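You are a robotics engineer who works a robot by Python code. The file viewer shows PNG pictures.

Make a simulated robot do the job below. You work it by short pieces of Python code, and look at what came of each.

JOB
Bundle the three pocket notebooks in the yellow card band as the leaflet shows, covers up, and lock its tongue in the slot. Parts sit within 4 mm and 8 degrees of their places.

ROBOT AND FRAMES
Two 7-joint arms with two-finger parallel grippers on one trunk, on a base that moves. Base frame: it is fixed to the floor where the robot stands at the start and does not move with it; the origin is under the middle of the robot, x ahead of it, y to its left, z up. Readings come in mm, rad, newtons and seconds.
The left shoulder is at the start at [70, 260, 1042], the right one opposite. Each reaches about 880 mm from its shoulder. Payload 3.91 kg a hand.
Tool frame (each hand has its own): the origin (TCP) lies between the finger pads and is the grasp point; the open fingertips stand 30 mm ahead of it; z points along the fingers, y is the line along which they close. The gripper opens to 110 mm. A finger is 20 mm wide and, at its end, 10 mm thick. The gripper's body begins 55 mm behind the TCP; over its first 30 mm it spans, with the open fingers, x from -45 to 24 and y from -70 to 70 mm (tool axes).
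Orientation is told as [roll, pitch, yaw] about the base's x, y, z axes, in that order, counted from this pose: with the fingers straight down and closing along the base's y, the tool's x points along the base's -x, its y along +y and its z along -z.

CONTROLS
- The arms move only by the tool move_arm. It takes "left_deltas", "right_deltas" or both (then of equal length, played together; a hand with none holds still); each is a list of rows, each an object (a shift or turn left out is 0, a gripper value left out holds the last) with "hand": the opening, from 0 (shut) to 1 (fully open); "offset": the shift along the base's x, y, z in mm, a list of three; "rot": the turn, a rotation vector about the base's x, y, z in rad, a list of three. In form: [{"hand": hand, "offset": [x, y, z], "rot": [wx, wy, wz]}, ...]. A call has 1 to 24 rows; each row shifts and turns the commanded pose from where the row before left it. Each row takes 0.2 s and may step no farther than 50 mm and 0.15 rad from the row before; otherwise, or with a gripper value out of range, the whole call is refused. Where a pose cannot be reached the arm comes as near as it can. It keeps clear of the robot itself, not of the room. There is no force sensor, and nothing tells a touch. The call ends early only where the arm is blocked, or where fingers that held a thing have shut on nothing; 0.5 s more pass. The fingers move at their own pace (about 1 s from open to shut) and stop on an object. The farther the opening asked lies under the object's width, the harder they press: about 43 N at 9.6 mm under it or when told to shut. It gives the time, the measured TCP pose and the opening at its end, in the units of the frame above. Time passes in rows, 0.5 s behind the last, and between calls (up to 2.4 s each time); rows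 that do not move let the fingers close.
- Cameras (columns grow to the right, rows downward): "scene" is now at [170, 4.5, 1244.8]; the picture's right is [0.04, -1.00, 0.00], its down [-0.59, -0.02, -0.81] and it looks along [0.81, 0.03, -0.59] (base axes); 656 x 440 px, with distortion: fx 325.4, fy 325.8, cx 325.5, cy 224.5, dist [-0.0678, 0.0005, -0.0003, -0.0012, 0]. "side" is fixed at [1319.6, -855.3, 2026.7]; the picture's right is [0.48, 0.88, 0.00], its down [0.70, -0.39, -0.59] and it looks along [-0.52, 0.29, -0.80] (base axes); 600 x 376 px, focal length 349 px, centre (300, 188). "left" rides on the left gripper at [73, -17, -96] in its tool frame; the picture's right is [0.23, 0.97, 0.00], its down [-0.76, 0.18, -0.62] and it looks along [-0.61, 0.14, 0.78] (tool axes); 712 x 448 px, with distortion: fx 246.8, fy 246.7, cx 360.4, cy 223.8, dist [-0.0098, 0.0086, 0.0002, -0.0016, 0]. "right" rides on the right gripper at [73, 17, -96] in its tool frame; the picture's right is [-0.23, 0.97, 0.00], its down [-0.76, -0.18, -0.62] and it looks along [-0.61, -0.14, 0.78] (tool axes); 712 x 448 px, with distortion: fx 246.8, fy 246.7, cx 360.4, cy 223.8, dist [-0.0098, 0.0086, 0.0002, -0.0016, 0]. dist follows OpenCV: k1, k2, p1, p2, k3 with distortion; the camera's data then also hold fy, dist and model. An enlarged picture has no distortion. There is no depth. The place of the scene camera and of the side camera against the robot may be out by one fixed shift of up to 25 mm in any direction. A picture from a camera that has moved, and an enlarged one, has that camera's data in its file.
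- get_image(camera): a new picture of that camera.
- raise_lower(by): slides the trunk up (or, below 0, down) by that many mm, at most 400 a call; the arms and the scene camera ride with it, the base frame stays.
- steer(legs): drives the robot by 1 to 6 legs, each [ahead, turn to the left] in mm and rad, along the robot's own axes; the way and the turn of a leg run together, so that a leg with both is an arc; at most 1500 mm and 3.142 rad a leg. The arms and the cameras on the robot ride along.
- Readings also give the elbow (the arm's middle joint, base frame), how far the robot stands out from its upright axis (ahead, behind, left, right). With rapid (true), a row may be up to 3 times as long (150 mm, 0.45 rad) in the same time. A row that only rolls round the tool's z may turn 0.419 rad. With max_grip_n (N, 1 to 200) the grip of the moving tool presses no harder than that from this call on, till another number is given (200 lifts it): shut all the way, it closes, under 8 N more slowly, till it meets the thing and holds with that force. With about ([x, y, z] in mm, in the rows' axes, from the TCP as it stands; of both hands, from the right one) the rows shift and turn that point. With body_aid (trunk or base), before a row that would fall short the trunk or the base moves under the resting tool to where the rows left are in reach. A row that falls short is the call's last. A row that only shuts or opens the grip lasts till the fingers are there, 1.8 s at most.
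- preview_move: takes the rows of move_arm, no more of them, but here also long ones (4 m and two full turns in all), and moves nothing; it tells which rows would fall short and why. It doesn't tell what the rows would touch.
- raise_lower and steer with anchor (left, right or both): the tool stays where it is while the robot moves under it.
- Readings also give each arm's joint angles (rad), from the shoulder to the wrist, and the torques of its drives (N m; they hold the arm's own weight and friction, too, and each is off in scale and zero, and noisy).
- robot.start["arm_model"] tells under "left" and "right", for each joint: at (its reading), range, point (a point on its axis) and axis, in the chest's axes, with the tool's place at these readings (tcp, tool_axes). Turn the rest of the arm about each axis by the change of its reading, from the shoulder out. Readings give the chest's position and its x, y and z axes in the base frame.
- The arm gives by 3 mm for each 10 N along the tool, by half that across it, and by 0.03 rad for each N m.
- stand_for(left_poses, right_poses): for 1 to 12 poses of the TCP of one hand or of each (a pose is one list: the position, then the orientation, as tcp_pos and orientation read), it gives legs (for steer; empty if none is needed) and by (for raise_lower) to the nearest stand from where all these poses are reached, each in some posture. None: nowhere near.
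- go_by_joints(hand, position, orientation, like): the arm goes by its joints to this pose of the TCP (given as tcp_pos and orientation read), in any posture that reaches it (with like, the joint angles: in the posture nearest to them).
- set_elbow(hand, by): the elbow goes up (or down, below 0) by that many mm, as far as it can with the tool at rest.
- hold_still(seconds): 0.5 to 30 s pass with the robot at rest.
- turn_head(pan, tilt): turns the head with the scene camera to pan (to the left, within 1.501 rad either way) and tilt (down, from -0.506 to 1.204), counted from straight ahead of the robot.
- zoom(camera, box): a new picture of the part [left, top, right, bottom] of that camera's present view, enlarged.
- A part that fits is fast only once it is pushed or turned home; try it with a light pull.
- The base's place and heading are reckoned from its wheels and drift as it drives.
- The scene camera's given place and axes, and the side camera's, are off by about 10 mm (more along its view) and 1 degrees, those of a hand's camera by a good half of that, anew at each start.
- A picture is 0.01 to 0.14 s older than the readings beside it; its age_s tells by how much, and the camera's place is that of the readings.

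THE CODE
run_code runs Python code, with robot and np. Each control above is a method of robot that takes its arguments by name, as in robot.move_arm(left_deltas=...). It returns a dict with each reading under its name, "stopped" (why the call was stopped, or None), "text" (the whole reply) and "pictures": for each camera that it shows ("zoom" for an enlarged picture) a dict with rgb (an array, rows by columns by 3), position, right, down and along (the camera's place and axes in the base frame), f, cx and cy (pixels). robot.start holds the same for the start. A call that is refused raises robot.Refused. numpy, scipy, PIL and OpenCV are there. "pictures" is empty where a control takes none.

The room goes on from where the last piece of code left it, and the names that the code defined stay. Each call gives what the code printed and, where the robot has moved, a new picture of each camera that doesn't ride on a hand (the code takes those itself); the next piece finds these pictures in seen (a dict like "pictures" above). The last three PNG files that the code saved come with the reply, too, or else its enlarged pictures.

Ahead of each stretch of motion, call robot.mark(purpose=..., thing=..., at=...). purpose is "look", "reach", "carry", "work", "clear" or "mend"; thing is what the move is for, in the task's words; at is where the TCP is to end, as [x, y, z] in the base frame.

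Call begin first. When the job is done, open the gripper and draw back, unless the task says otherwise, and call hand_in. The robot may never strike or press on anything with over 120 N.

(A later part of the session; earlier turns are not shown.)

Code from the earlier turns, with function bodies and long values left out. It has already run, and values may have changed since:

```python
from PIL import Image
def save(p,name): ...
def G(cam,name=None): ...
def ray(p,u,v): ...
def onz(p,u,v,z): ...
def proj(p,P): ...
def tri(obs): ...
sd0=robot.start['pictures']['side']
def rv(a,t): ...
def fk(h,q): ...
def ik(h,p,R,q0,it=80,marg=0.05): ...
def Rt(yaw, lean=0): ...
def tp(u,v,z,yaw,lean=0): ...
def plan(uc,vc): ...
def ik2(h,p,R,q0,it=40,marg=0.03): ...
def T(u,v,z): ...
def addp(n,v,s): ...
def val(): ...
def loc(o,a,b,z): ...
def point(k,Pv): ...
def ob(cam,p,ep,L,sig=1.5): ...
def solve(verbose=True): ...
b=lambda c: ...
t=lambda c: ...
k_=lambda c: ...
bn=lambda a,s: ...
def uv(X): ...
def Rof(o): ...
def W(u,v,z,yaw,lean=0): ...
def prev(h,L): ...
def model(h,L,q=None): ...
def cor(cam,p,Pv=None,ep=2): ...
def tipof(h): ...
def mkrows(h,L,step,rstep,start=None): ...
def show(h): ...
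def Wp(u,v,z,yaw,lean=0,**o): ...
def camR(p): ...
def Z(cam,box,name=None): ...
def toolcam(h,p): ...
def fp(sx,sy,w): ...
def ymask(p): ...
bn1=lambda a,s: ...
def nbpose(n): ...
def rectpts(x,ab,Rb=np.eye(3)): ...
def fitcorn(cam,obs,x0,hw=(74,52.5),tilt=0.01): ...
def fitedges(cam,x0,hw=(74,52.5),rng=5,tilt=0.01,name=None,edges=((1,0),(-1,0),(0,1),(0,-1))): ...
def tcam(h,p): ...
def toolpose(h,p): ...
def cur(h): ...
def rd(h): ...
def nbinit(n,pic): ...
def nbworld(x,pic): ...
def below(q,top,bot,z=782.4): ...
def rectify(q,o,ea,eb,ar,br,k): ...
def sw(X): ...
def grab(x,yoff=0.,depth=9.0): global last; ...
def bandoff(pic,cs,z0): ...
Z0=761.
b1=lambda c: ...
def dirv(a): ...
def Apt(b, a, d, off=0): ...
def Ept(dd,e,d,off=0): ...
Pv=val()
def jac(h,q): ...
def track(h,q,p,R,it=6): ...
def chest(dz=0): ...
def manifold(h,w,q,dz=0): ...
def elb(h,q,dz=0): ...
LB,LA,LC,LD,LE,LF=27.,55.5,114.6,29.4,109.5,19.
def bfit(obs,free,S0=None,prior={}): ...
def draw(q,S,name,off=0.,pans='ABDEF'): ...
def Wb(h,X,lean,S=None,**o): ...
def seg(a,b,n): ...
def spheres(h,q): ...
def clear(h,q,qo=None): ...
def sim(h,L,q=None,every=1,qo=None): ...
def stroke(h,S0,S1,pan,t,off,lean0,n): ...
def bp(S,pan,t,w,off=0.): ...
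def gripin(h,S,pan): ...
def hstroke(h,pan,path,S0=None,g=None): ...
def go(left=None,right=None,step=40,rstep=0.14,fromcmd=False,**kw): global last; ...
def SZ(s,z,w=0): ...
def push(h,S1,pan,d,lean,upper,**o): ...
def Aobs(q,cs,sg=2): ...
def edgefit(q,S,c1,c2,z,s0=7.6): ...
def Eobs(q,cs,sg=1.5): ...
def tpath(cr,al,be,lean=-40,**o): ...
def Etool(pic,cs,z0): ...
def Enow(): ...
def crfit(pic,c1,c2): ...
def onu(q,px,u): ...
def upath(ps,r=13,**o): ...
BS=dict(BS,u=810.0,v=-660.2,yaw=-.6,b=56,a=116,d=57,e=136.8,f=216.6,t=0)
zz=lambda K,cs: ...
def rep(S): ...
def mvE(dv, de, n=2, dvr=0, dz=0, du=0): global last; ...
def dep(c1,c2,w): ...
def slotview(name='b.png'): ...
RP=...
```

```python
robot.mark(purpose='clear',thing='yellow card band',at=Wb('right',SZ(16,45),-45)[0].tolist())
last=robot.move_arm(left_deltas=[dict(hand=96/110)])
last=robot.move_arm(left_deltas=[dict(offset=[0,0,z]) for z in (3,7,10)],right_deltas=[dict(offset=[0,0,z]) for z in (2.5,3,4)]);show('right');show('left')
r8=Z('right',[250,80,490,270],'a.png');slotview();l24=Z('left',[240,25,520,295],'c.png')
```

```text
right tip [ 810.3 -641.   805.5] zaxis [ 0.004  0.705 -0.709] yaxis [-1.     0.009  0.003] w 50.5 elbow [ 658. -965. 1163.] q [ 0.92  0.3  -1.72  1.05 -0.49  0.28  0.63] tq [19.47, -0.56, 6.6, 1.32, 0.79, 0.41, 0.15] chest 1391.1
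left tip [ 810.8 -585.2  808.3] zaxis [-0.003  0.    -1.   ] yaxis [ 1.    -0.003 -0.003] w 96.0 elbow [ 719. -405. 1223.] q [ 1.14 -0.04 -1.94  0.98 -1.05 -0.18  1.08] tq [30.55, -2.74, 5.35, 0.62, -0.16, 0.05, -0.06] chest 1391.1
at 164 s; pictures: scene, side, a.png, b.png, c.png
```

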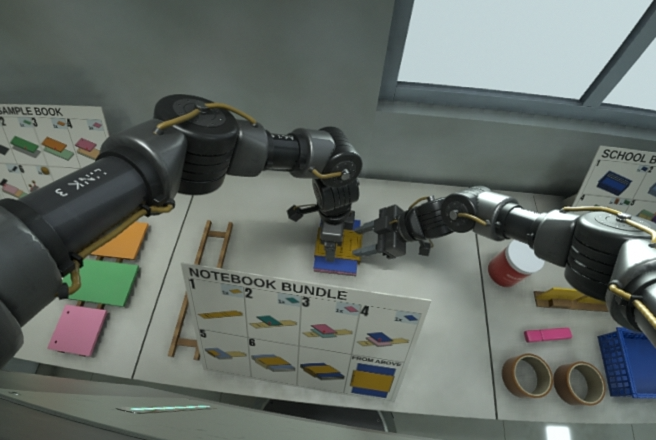

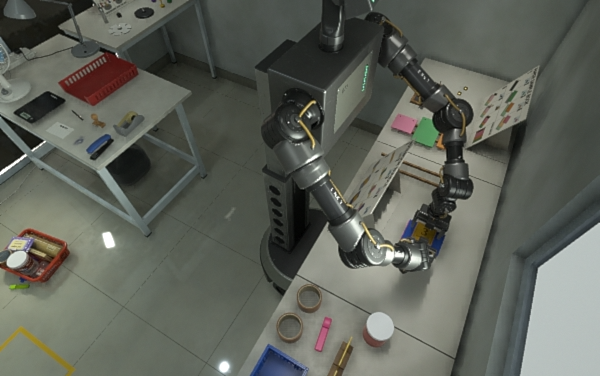

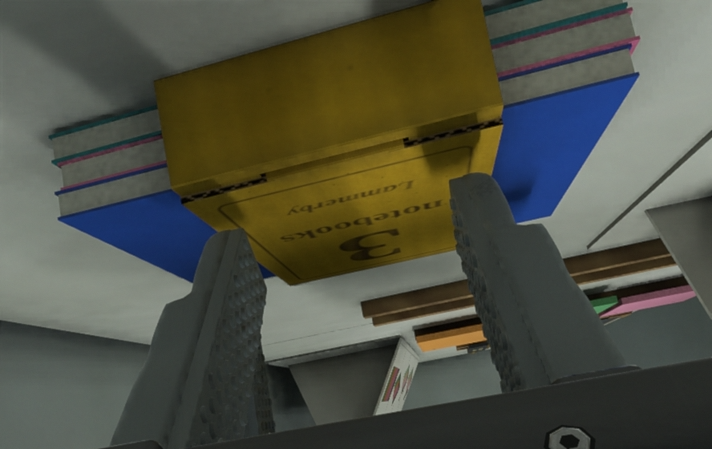

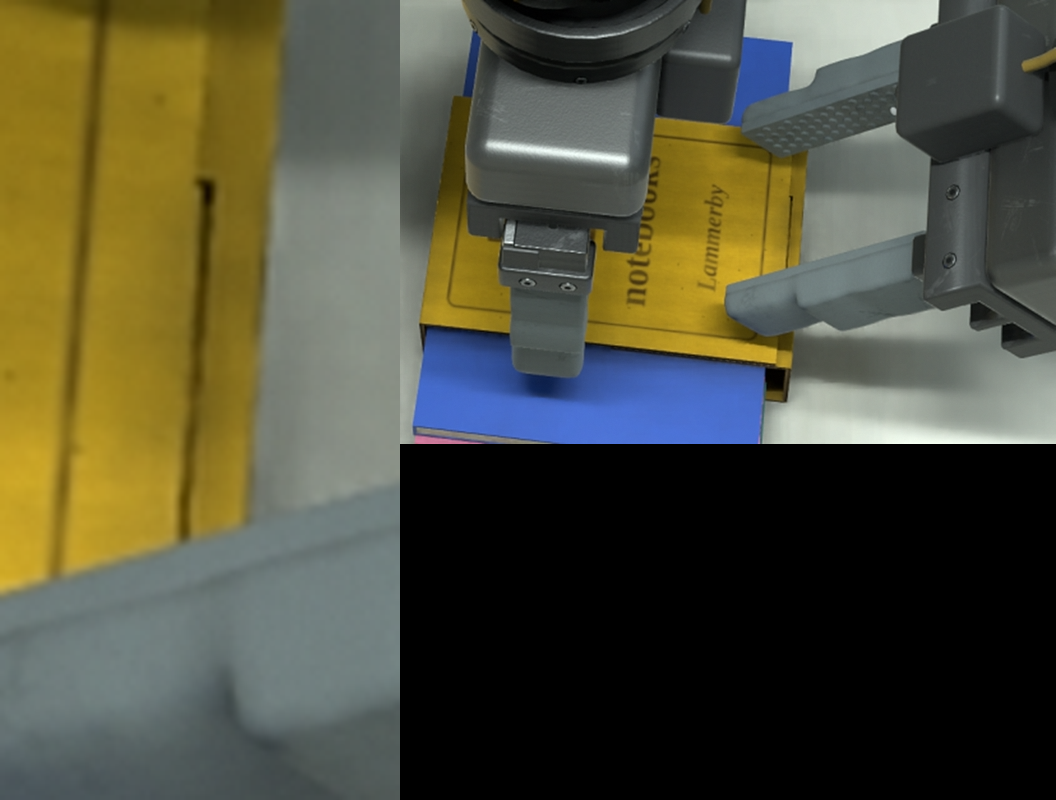

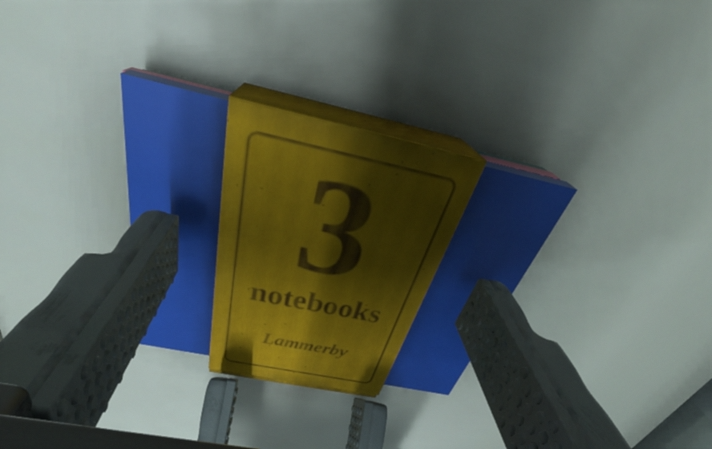

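```python
r9=Z('right',[215,55,505,240],'a.png')
```

```text
at 164 s; pictures: a.png
```

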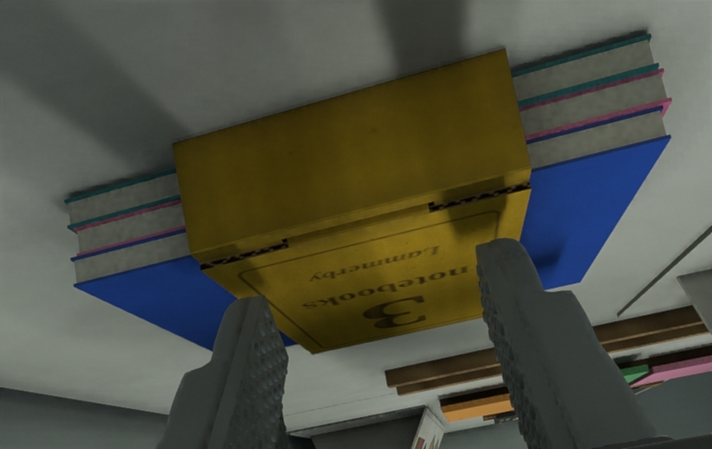

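```python
Sb=bfit([(cor('right',r9),[(('B',-.3,40,-.75),(173,144)),(('B',-.3,-40,-.75),(505,48)),(('B',LB+.3,40,-.75),(190,254)),(('B',LB+.3,-40,-.75),(531,170))],1.5)],['u','v','yaw','b'])
print('s, w, skew, dz:',[edgefit(cor('right',r9),Sb,*c) for c in [((74,286),(670,137),24.8),((71,259),(672,99),16.8),((67,227),(659,65),8.8)]])
s11=Z('scene',[150,240,290,390],'a.png')
q=cor('scene',seen['scene']);print('other leaflet',uv(onz(q,131,217,760)),uv(onz(q,103,106,1060)))
LP=[Wp(811,-560,850,-90,5,n=2),Wp(805,-380,900,-90,25,n=5),Wp(740,-285,925,-90,35,n=3),Wp(610,-280,915,-90,40,n=4),Wp(568,-312,905,-90,40,n=3),Wp(572,-395,905,-90,40,n=6)]
sim('left',LP);prev('left',LP)
```

```text
{'u': (810.0, 0.2), 'v': (-657.9, 0.4), 'yaw': (-0.2, 0.4), 'b': (93.8, 1.3)} maxres 1.5
s, w, skew, dz: [array([ 9.3,  2.1, -0.3, -0.9]), array([7.1, 1.2, 0.7, 0.1]), array([ 7.7,  1.6,  0.4, -0.8])]
other leaflet [836.3 -14.8 760. ] [ 949.7  -61.8 1060. ]
0 e 0 mg 0.41 [ 1.2   0.14 -1.87  1.27 -1.05 -0.21  1.14] [ 736. -337. 1247.] {'leaf': 120, 'jar': 388, 'table': 171, 'arm': 81}
1 e 0 mg 0.69 [ 1.21  0.8  -1.8   1.6  -0.78  0.05  0.77] [ 658. -110. 1283.] {'leaf': 97, 'jar': 618, 'table': 208, 'arm': 310}
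2 e 0 mg 0.77 [ 1.15  1.13 -1.8   1.71 -0.67  0.27  0.56] [ 565.  -27. 1308.] {'leaf': 103, 'jar': 738, 'table': 208, 'arm': 396}
3 e 0 mg 0.55 [ 0.96  1.35 -1.87  1.96 -0.44  0.2   0.44] [ 483.    9. 1319.] {'leaf': 90, 'jar': 765, 'table': 185, 'arm': 396}
4 e 0 mg 0.44 [ 0.87  1.34 -1.91  2.07 -0.33  0.06  0.43] [ 479.    8. 1308.] {'leaf': 67, 'jar': 741, 'table': 175, 'arm': 396}
5 e 0 mg 0.35 [ 0.85  1.16 -1.9   2.17 -0.31 -0.17  0.55] [ 523.  -19. 1268.] {'leaf': -13, 'jar': 660, 'table': 175, 'arm': 373}
every row is in reach
at 164 s; pictures: scene, side, a.png
```

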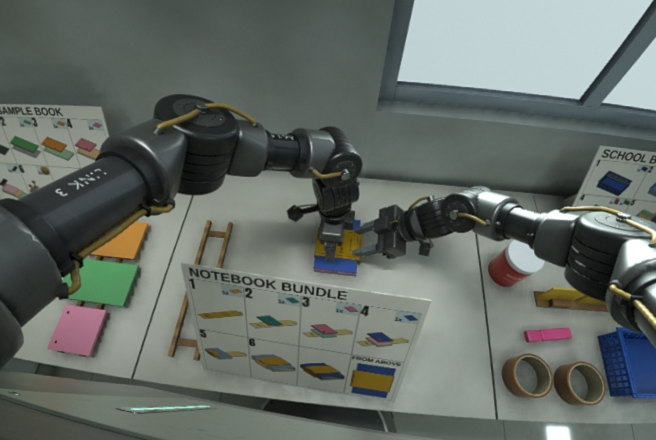

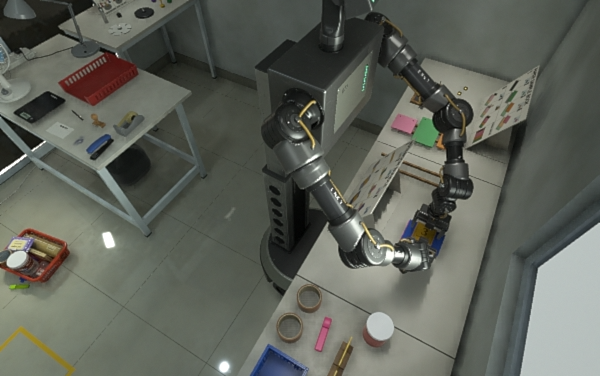

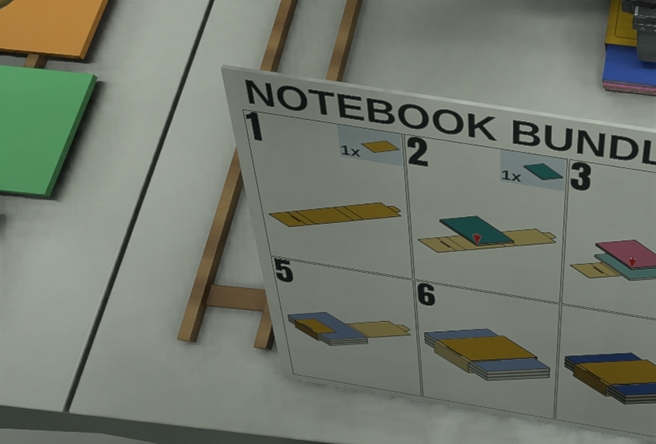

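```python
q=cor('scene',s11);tl=uv(onz(q,221,66,1025));bl=uv(onz(q,283,383,762));print(tl,bl)
zc=912;pe=bl+(tl-bl)*(zc-762)/263;print('edge',pe)
ue=pe[0]+2
LP=[Wp(811,-560,850,-90,5,n=2),Wp(805,-380,900,-90,25,n=5,g=0),Wp(740,-285,925,-90,35,n=3),Wp(615,-280,915,-90,40,n=4),Wp(ue+4,pe[1]+36,907,-90,40,n=2),Wp(ue,pe[1]+22,905.7,-90,40,n=2)]
RR=[Wp(810,-660,830,90,-43,n=2),Wp(800,-800,910,90,-20,n=6,g=110)]
sim('right',RR)
robot.mark(purpose='mend',thing='leaflet stand',at=LP[-1][0].tolist())
go(left=LP,right=RR)
l25=G('left','a.png');s11=Z('scene',[150,240,290,390],'b.png');s12=Z('scene',[300,208,375,284],'c.png')
```

```text
[ 631.8 -338.7 1025. ] [ 476.  -334.2  762. ]
edge [ 564.859 -336.767  912.   ]
0 e 0 mg 0.78 [ 0.97  0.38 -1.72  1.18 -0.54  0.22  0.67] [ 660. -991. 1182.] {'leaf': 143, 'jar': 147, 'table': 92, 'arm': 48}
1 e 0 mg 0.56 [ 1.25  0.61 -1.78  1.6  -0.9  -0.05  0.88] [  669. -1072.  1282.] {'leaf': 125, 'jar': 138, 'table': 224, 'arm': 141}
left tip [ 567.4 -316.1  904.5] zaxis [ 0.002 -0.642 -0.767] yaxis [ 1.    -0.001  0.003] w 23.9 elbow [ 482.    7. 1304.] q [ 0.85  1.33 -1.9   2.07 -0.32  0.05  0.42] tq [10.75, 11.37, 4.16, 4.21, 0.31, 0.81, 0.07] chest 1390.8
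   aim [ 566.9 -314.8  905.7]
right tip [ 799.5 -801.8  909.3] zaxis [ 0.003  0.35  -0.937] yaxis [-1.     0.003 -0.002] w 109.9 elbow [  669. -1076.  1283.] q [ 1.25  0.62 -1.78  1.6  -0.89 -0.05  0.88] tq [19.34, 1.12, 7.89, 0.81, 0.49, 0.15, 0.14] chest 1390.8
   aim [ 800. -800.  910.]
at 169 s; pictures: scene, side, a.png, b.png, c.png
```

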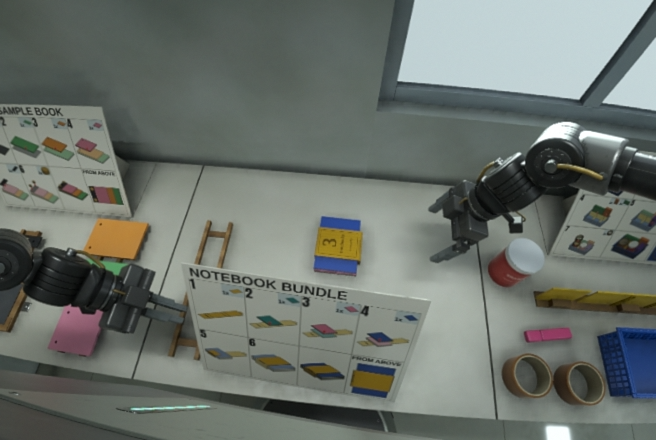

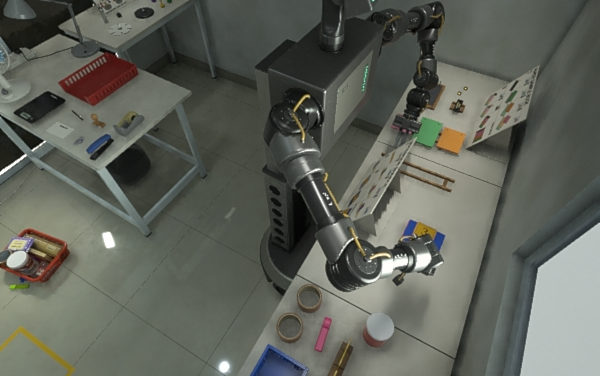

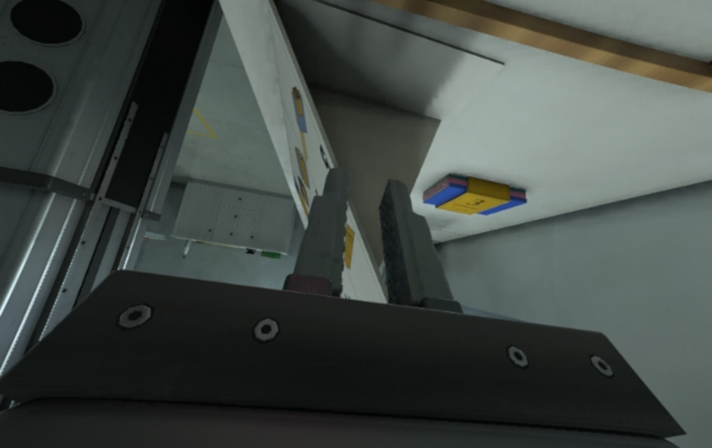

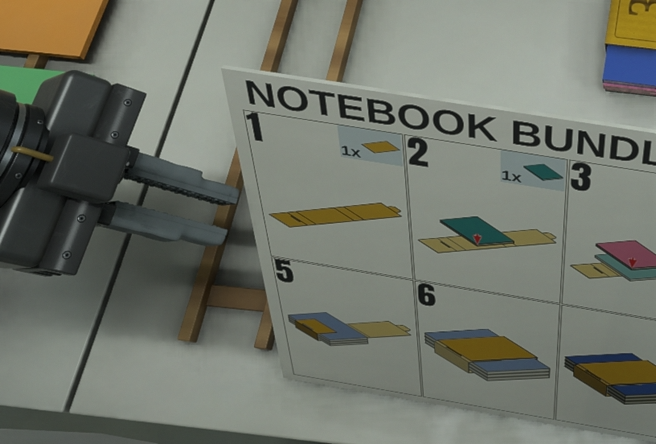

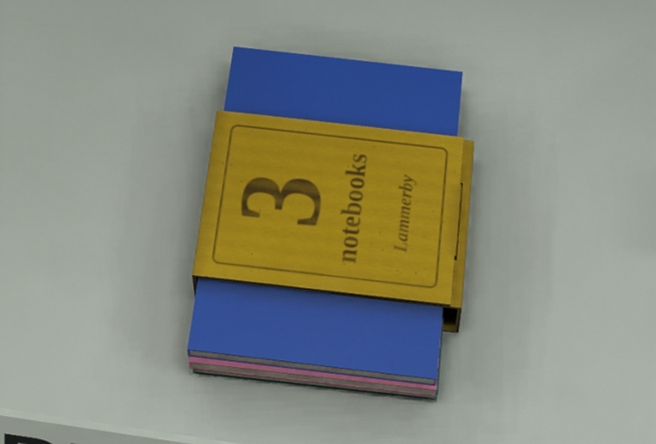

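```python
last=robot.move_arm(left_deltas=[dict(hand=0)],max_grip_n=200);print(last['left_gripper_width'])
LP2=[Wp(ue,-329,905.7,-90,40,n=2),Wp(ue+1,-335,905.7,-90,40,n=1),Wp(ue+10,-387,905.7,-90,40,n=6),Wp(ue+11,-391.5,905.7,-90,40,n=1)]
robot.mark(purpose='mend',thing='leaflet stand',at=LP2[-1][0].tolist())
go(left=LP2)
s11=Z('scene',[150,240,490,420],'a.png')
```

```text
0.0
left tip [ 576.  -391.9  906.6] zaxis [ 0.    -0.641 -0.768] yaxis [ 1. -0.  0.] w 0.0 elbow [ 524.  -18. 1269.] q [ 0.87  1.17 -1.91  2.16 -0.31 -0.16  0.55] tq [11.26, 8.61, 3.84, 6.03, 0.89, 0.81, 0.06] chest 1391.4
   aim [ 577.9 -391.5  905.7]
at 172 s; pictures: scene, side, a.png
```

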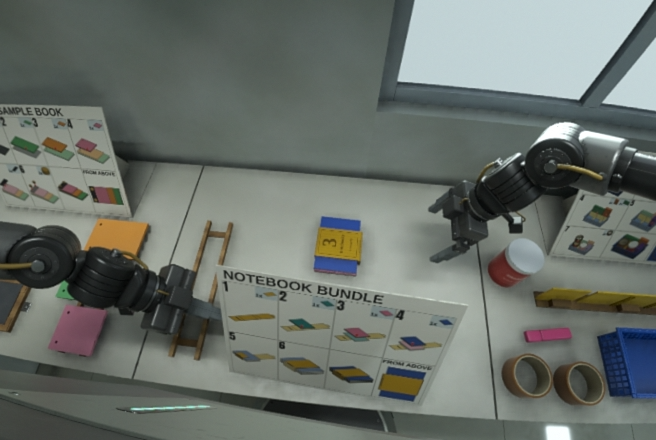

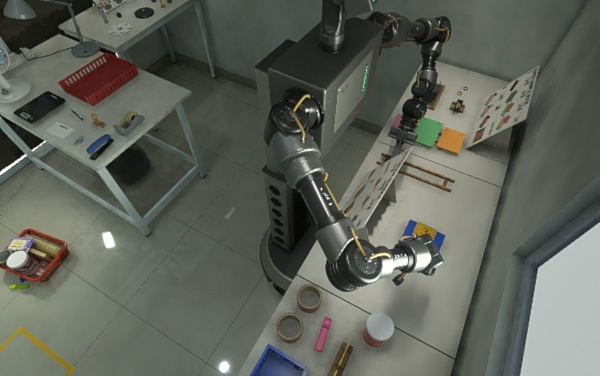

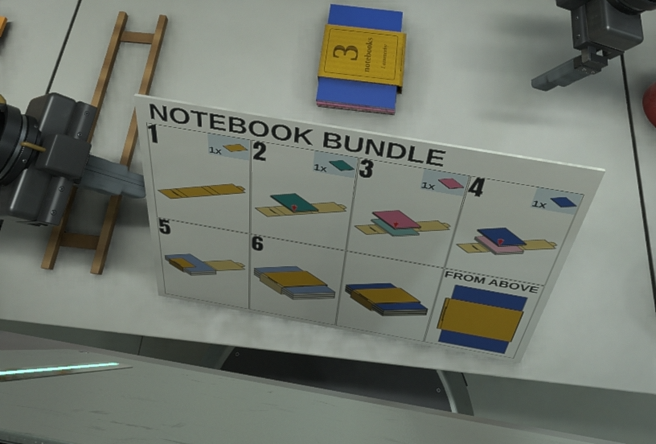

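```python
q=cor('scene',s11);print('leaflet now',uv(onz(q,135,95,1025)),uv(onz(q,605,170,1025)),'was',uv(Pv['TL']),uv(Pv['TR']))
LP3=[Wp(577,-375,908,-90,40,n=1),Wp(577,-345,915,-90,38,n=1),Wp(580,-270,950,-90,25,n=4,g=110)]
sim('left',LP3,every=2)
robot.mark(purpose='clear',thing='leaflet stand',at=LP3[-1][0].tolist())
go(left=LP3)
s12=Z('scene',[300,208,375,284],'a.png');r10=G('right');c=proj(cor('right',r10),[SZ(0,0,80),SZ(0,0,-80),SZ(115,30,80),SZ(115,30,-80)])
r10=Z('right',[c[:,0].min()-8,c[:,1].min()-8,c[:,0].max()+8,c[:,1].max()+8],'b.png')
sdn=G('side');Image.fromarray(np.hstack([sd0['rgb'][40:376,240:560],sdn['rgb'][40:376,240:560]])).resize((1280,672),Image.BICUBIC).save('c.png')
```

```text
leaflet now [ 635.  -399.3 1025. ] [ 615.2 -819.8 1025. ] was [ 648.9 -402.5 1024.8] [ 626.6 -820.6 1027.1]
0 e 0 mg 0.37 [ 0.88  1.21 -1.91  2.15 -0.32 -0.11  0.53] [ 514.  -12. 1281.] {'leaf': 6, 'jar': 679, 'table': 178, 'arm': 396}
2 e 0 mg 0.26 [ 1.09  1.43 -1.86  2.25 -0.68 -0.16  0.61] [ 467.   17. 1345.] {'leaf': 88, 'jar': 765, 'table': 257, 'arm': 396}
left tip [ 578.9 -267.1  950.7] zaxis [-0.001 -0.424 -0.906] yaxis [ 1.    -0.005  0.001] w 110.1 elbow [ 460.   18. 1347.] q [ 1.04  1.44 -1.82  2.25 -0.69 -0.15  0.59] tq [9.19, 9.65, 4.26, 3.7, 0.17, 0.32, 0.13] chest 1391.4
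   aim [ 580. -270.  950.]
at 174 s; pictures: scene, side, a.png, b.png, c.png
```

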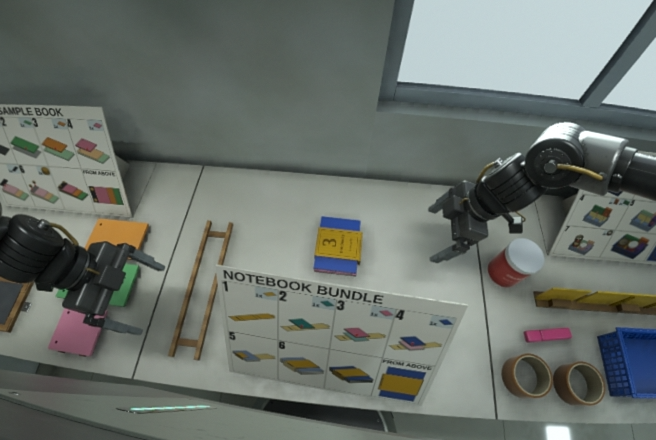

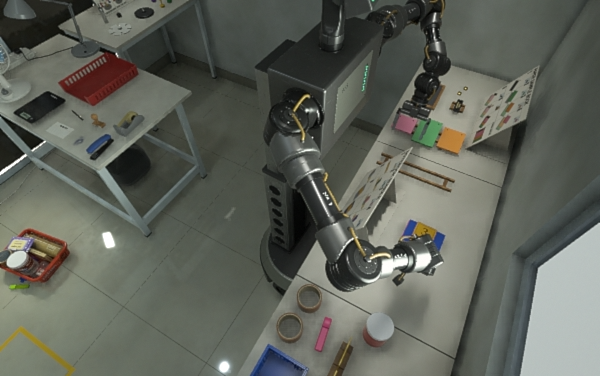

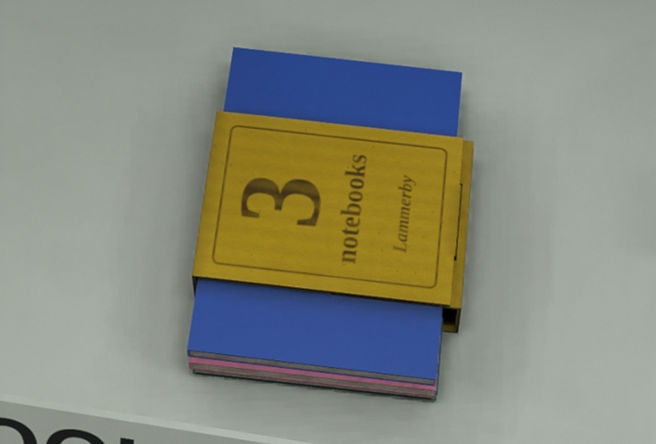

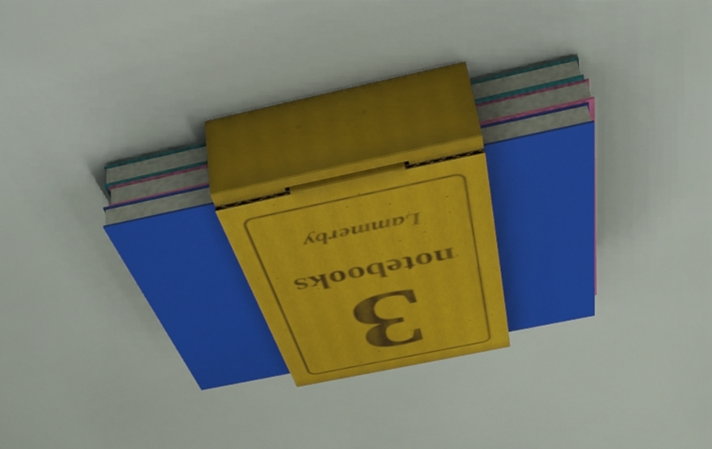

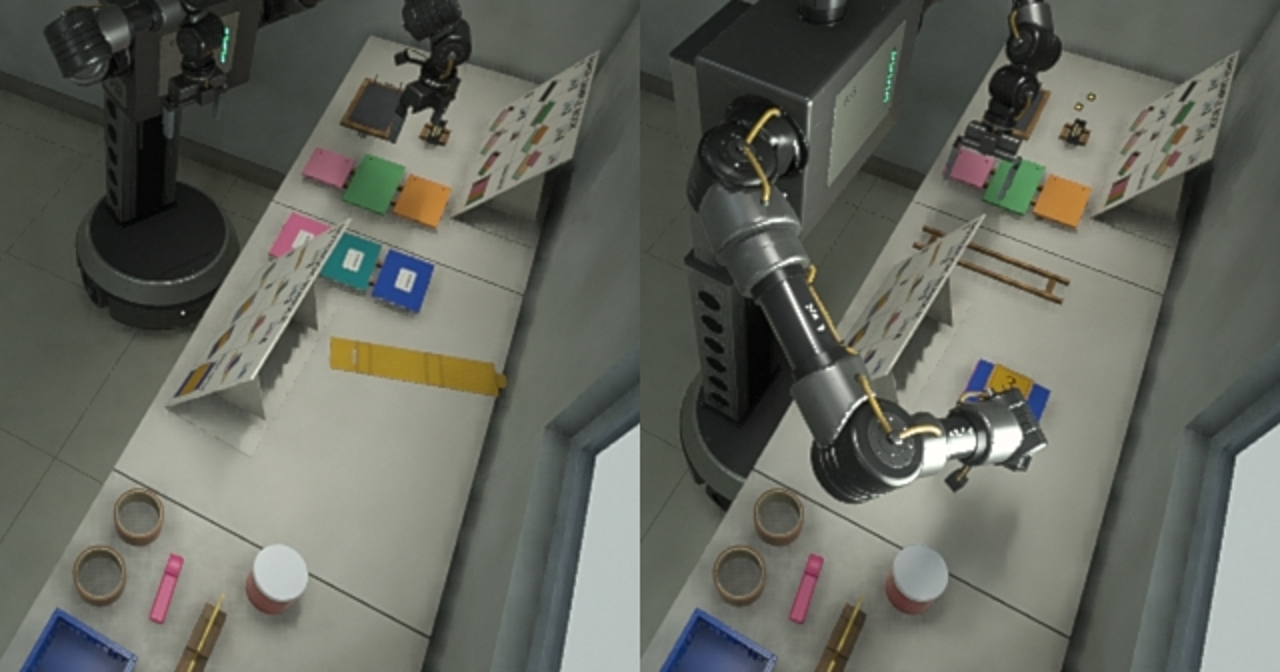

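```python
qs=cor('scene',s12);qr=cor('right',r10)
for q,L,nb in [(qs,[(('A',-.5,40,-.75),(473,141)),(('A',-.5,-40,-.75),(462,308)),(('E',-.5,40,-.75),(217,111)),(('E',-.5,-40,-.75),(192,276)),(('B',-.3,-40,-.75),(458,332))],{'blue':(24.8,[(462,73),(437,379),(234,47),(188,350)])}),
 (qr,[(('B',-.3,40,-.75),(206,123)),(('B',-.3,-40,-.75),(465,62)),(('E',-.5,40,-.75),(296,386)),(('E',-.5,-40,-.75),(510,347)),(('E',LE,40,-.75),(216,210)),(('E',LE,-40,-.75),(485,153))],{'blue':(24.8,[(104,226),(594,122),(202,389),(594,315)]),'pink':(16.8,[(106,207),(595,98)]),'teal':(8.8,[(104,188),(585,75)])})]:
    S=bfit([(q,L,1.)],['u','v','yaw','b','d'],BS,prior=dict(b=2,d=2));o_=bp(S,'C',0,0);es_=bp(S,'C',1,0)-o_;ew_=bp(S,'C',0,1)-o_
    for n,(z,cs) in nb.items():
        X=np.array([onz(q,*c,Z0+z)-o_ for c in cs]);P2=np.c_[X@es_,X@ew_];d=(P2-np.array([(7.5,74),(7.5,-74),(112.5,74),(112.5,-74)])[:len(cs)]).mean(0)
        print(n,'offset',d.round(1),'total',np.linalg.norm(d).round(1),'yaw deg',np.degrees((P2[0,0]-P2[1,0])/148).round(1))
```

```text
{'u': (810.6, 0.3), 'v': (-659.4, 0.4), 'yaw': (-0.1, 0.2), 'b': (91.4, 1.0), 'd': (89.4, 0.9)} maxres 0.7
blue offset [0.3 2.2] total 2.3 yaw deg -0.3
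{'u': (810.9, 0.1), 'v': (-660.2, 0.3), 'yaw': (-0.3, 0.1), 'b': (89.9, 2.0), 'd': (92.2, 0.7)} maxres 2.8
blue offset [-1.1  2. ] total 2.3 yaw deg -0.3
pink offset [-0.2  0.7] total 0.7 yaw deg 0.3
teal offset [-0.8  1.6] total 1.8 yaw deg 1.0
at 174 s; pictures: none, as the robot has not moved
```

Request:
hand_in()

```text
Handed in.
```

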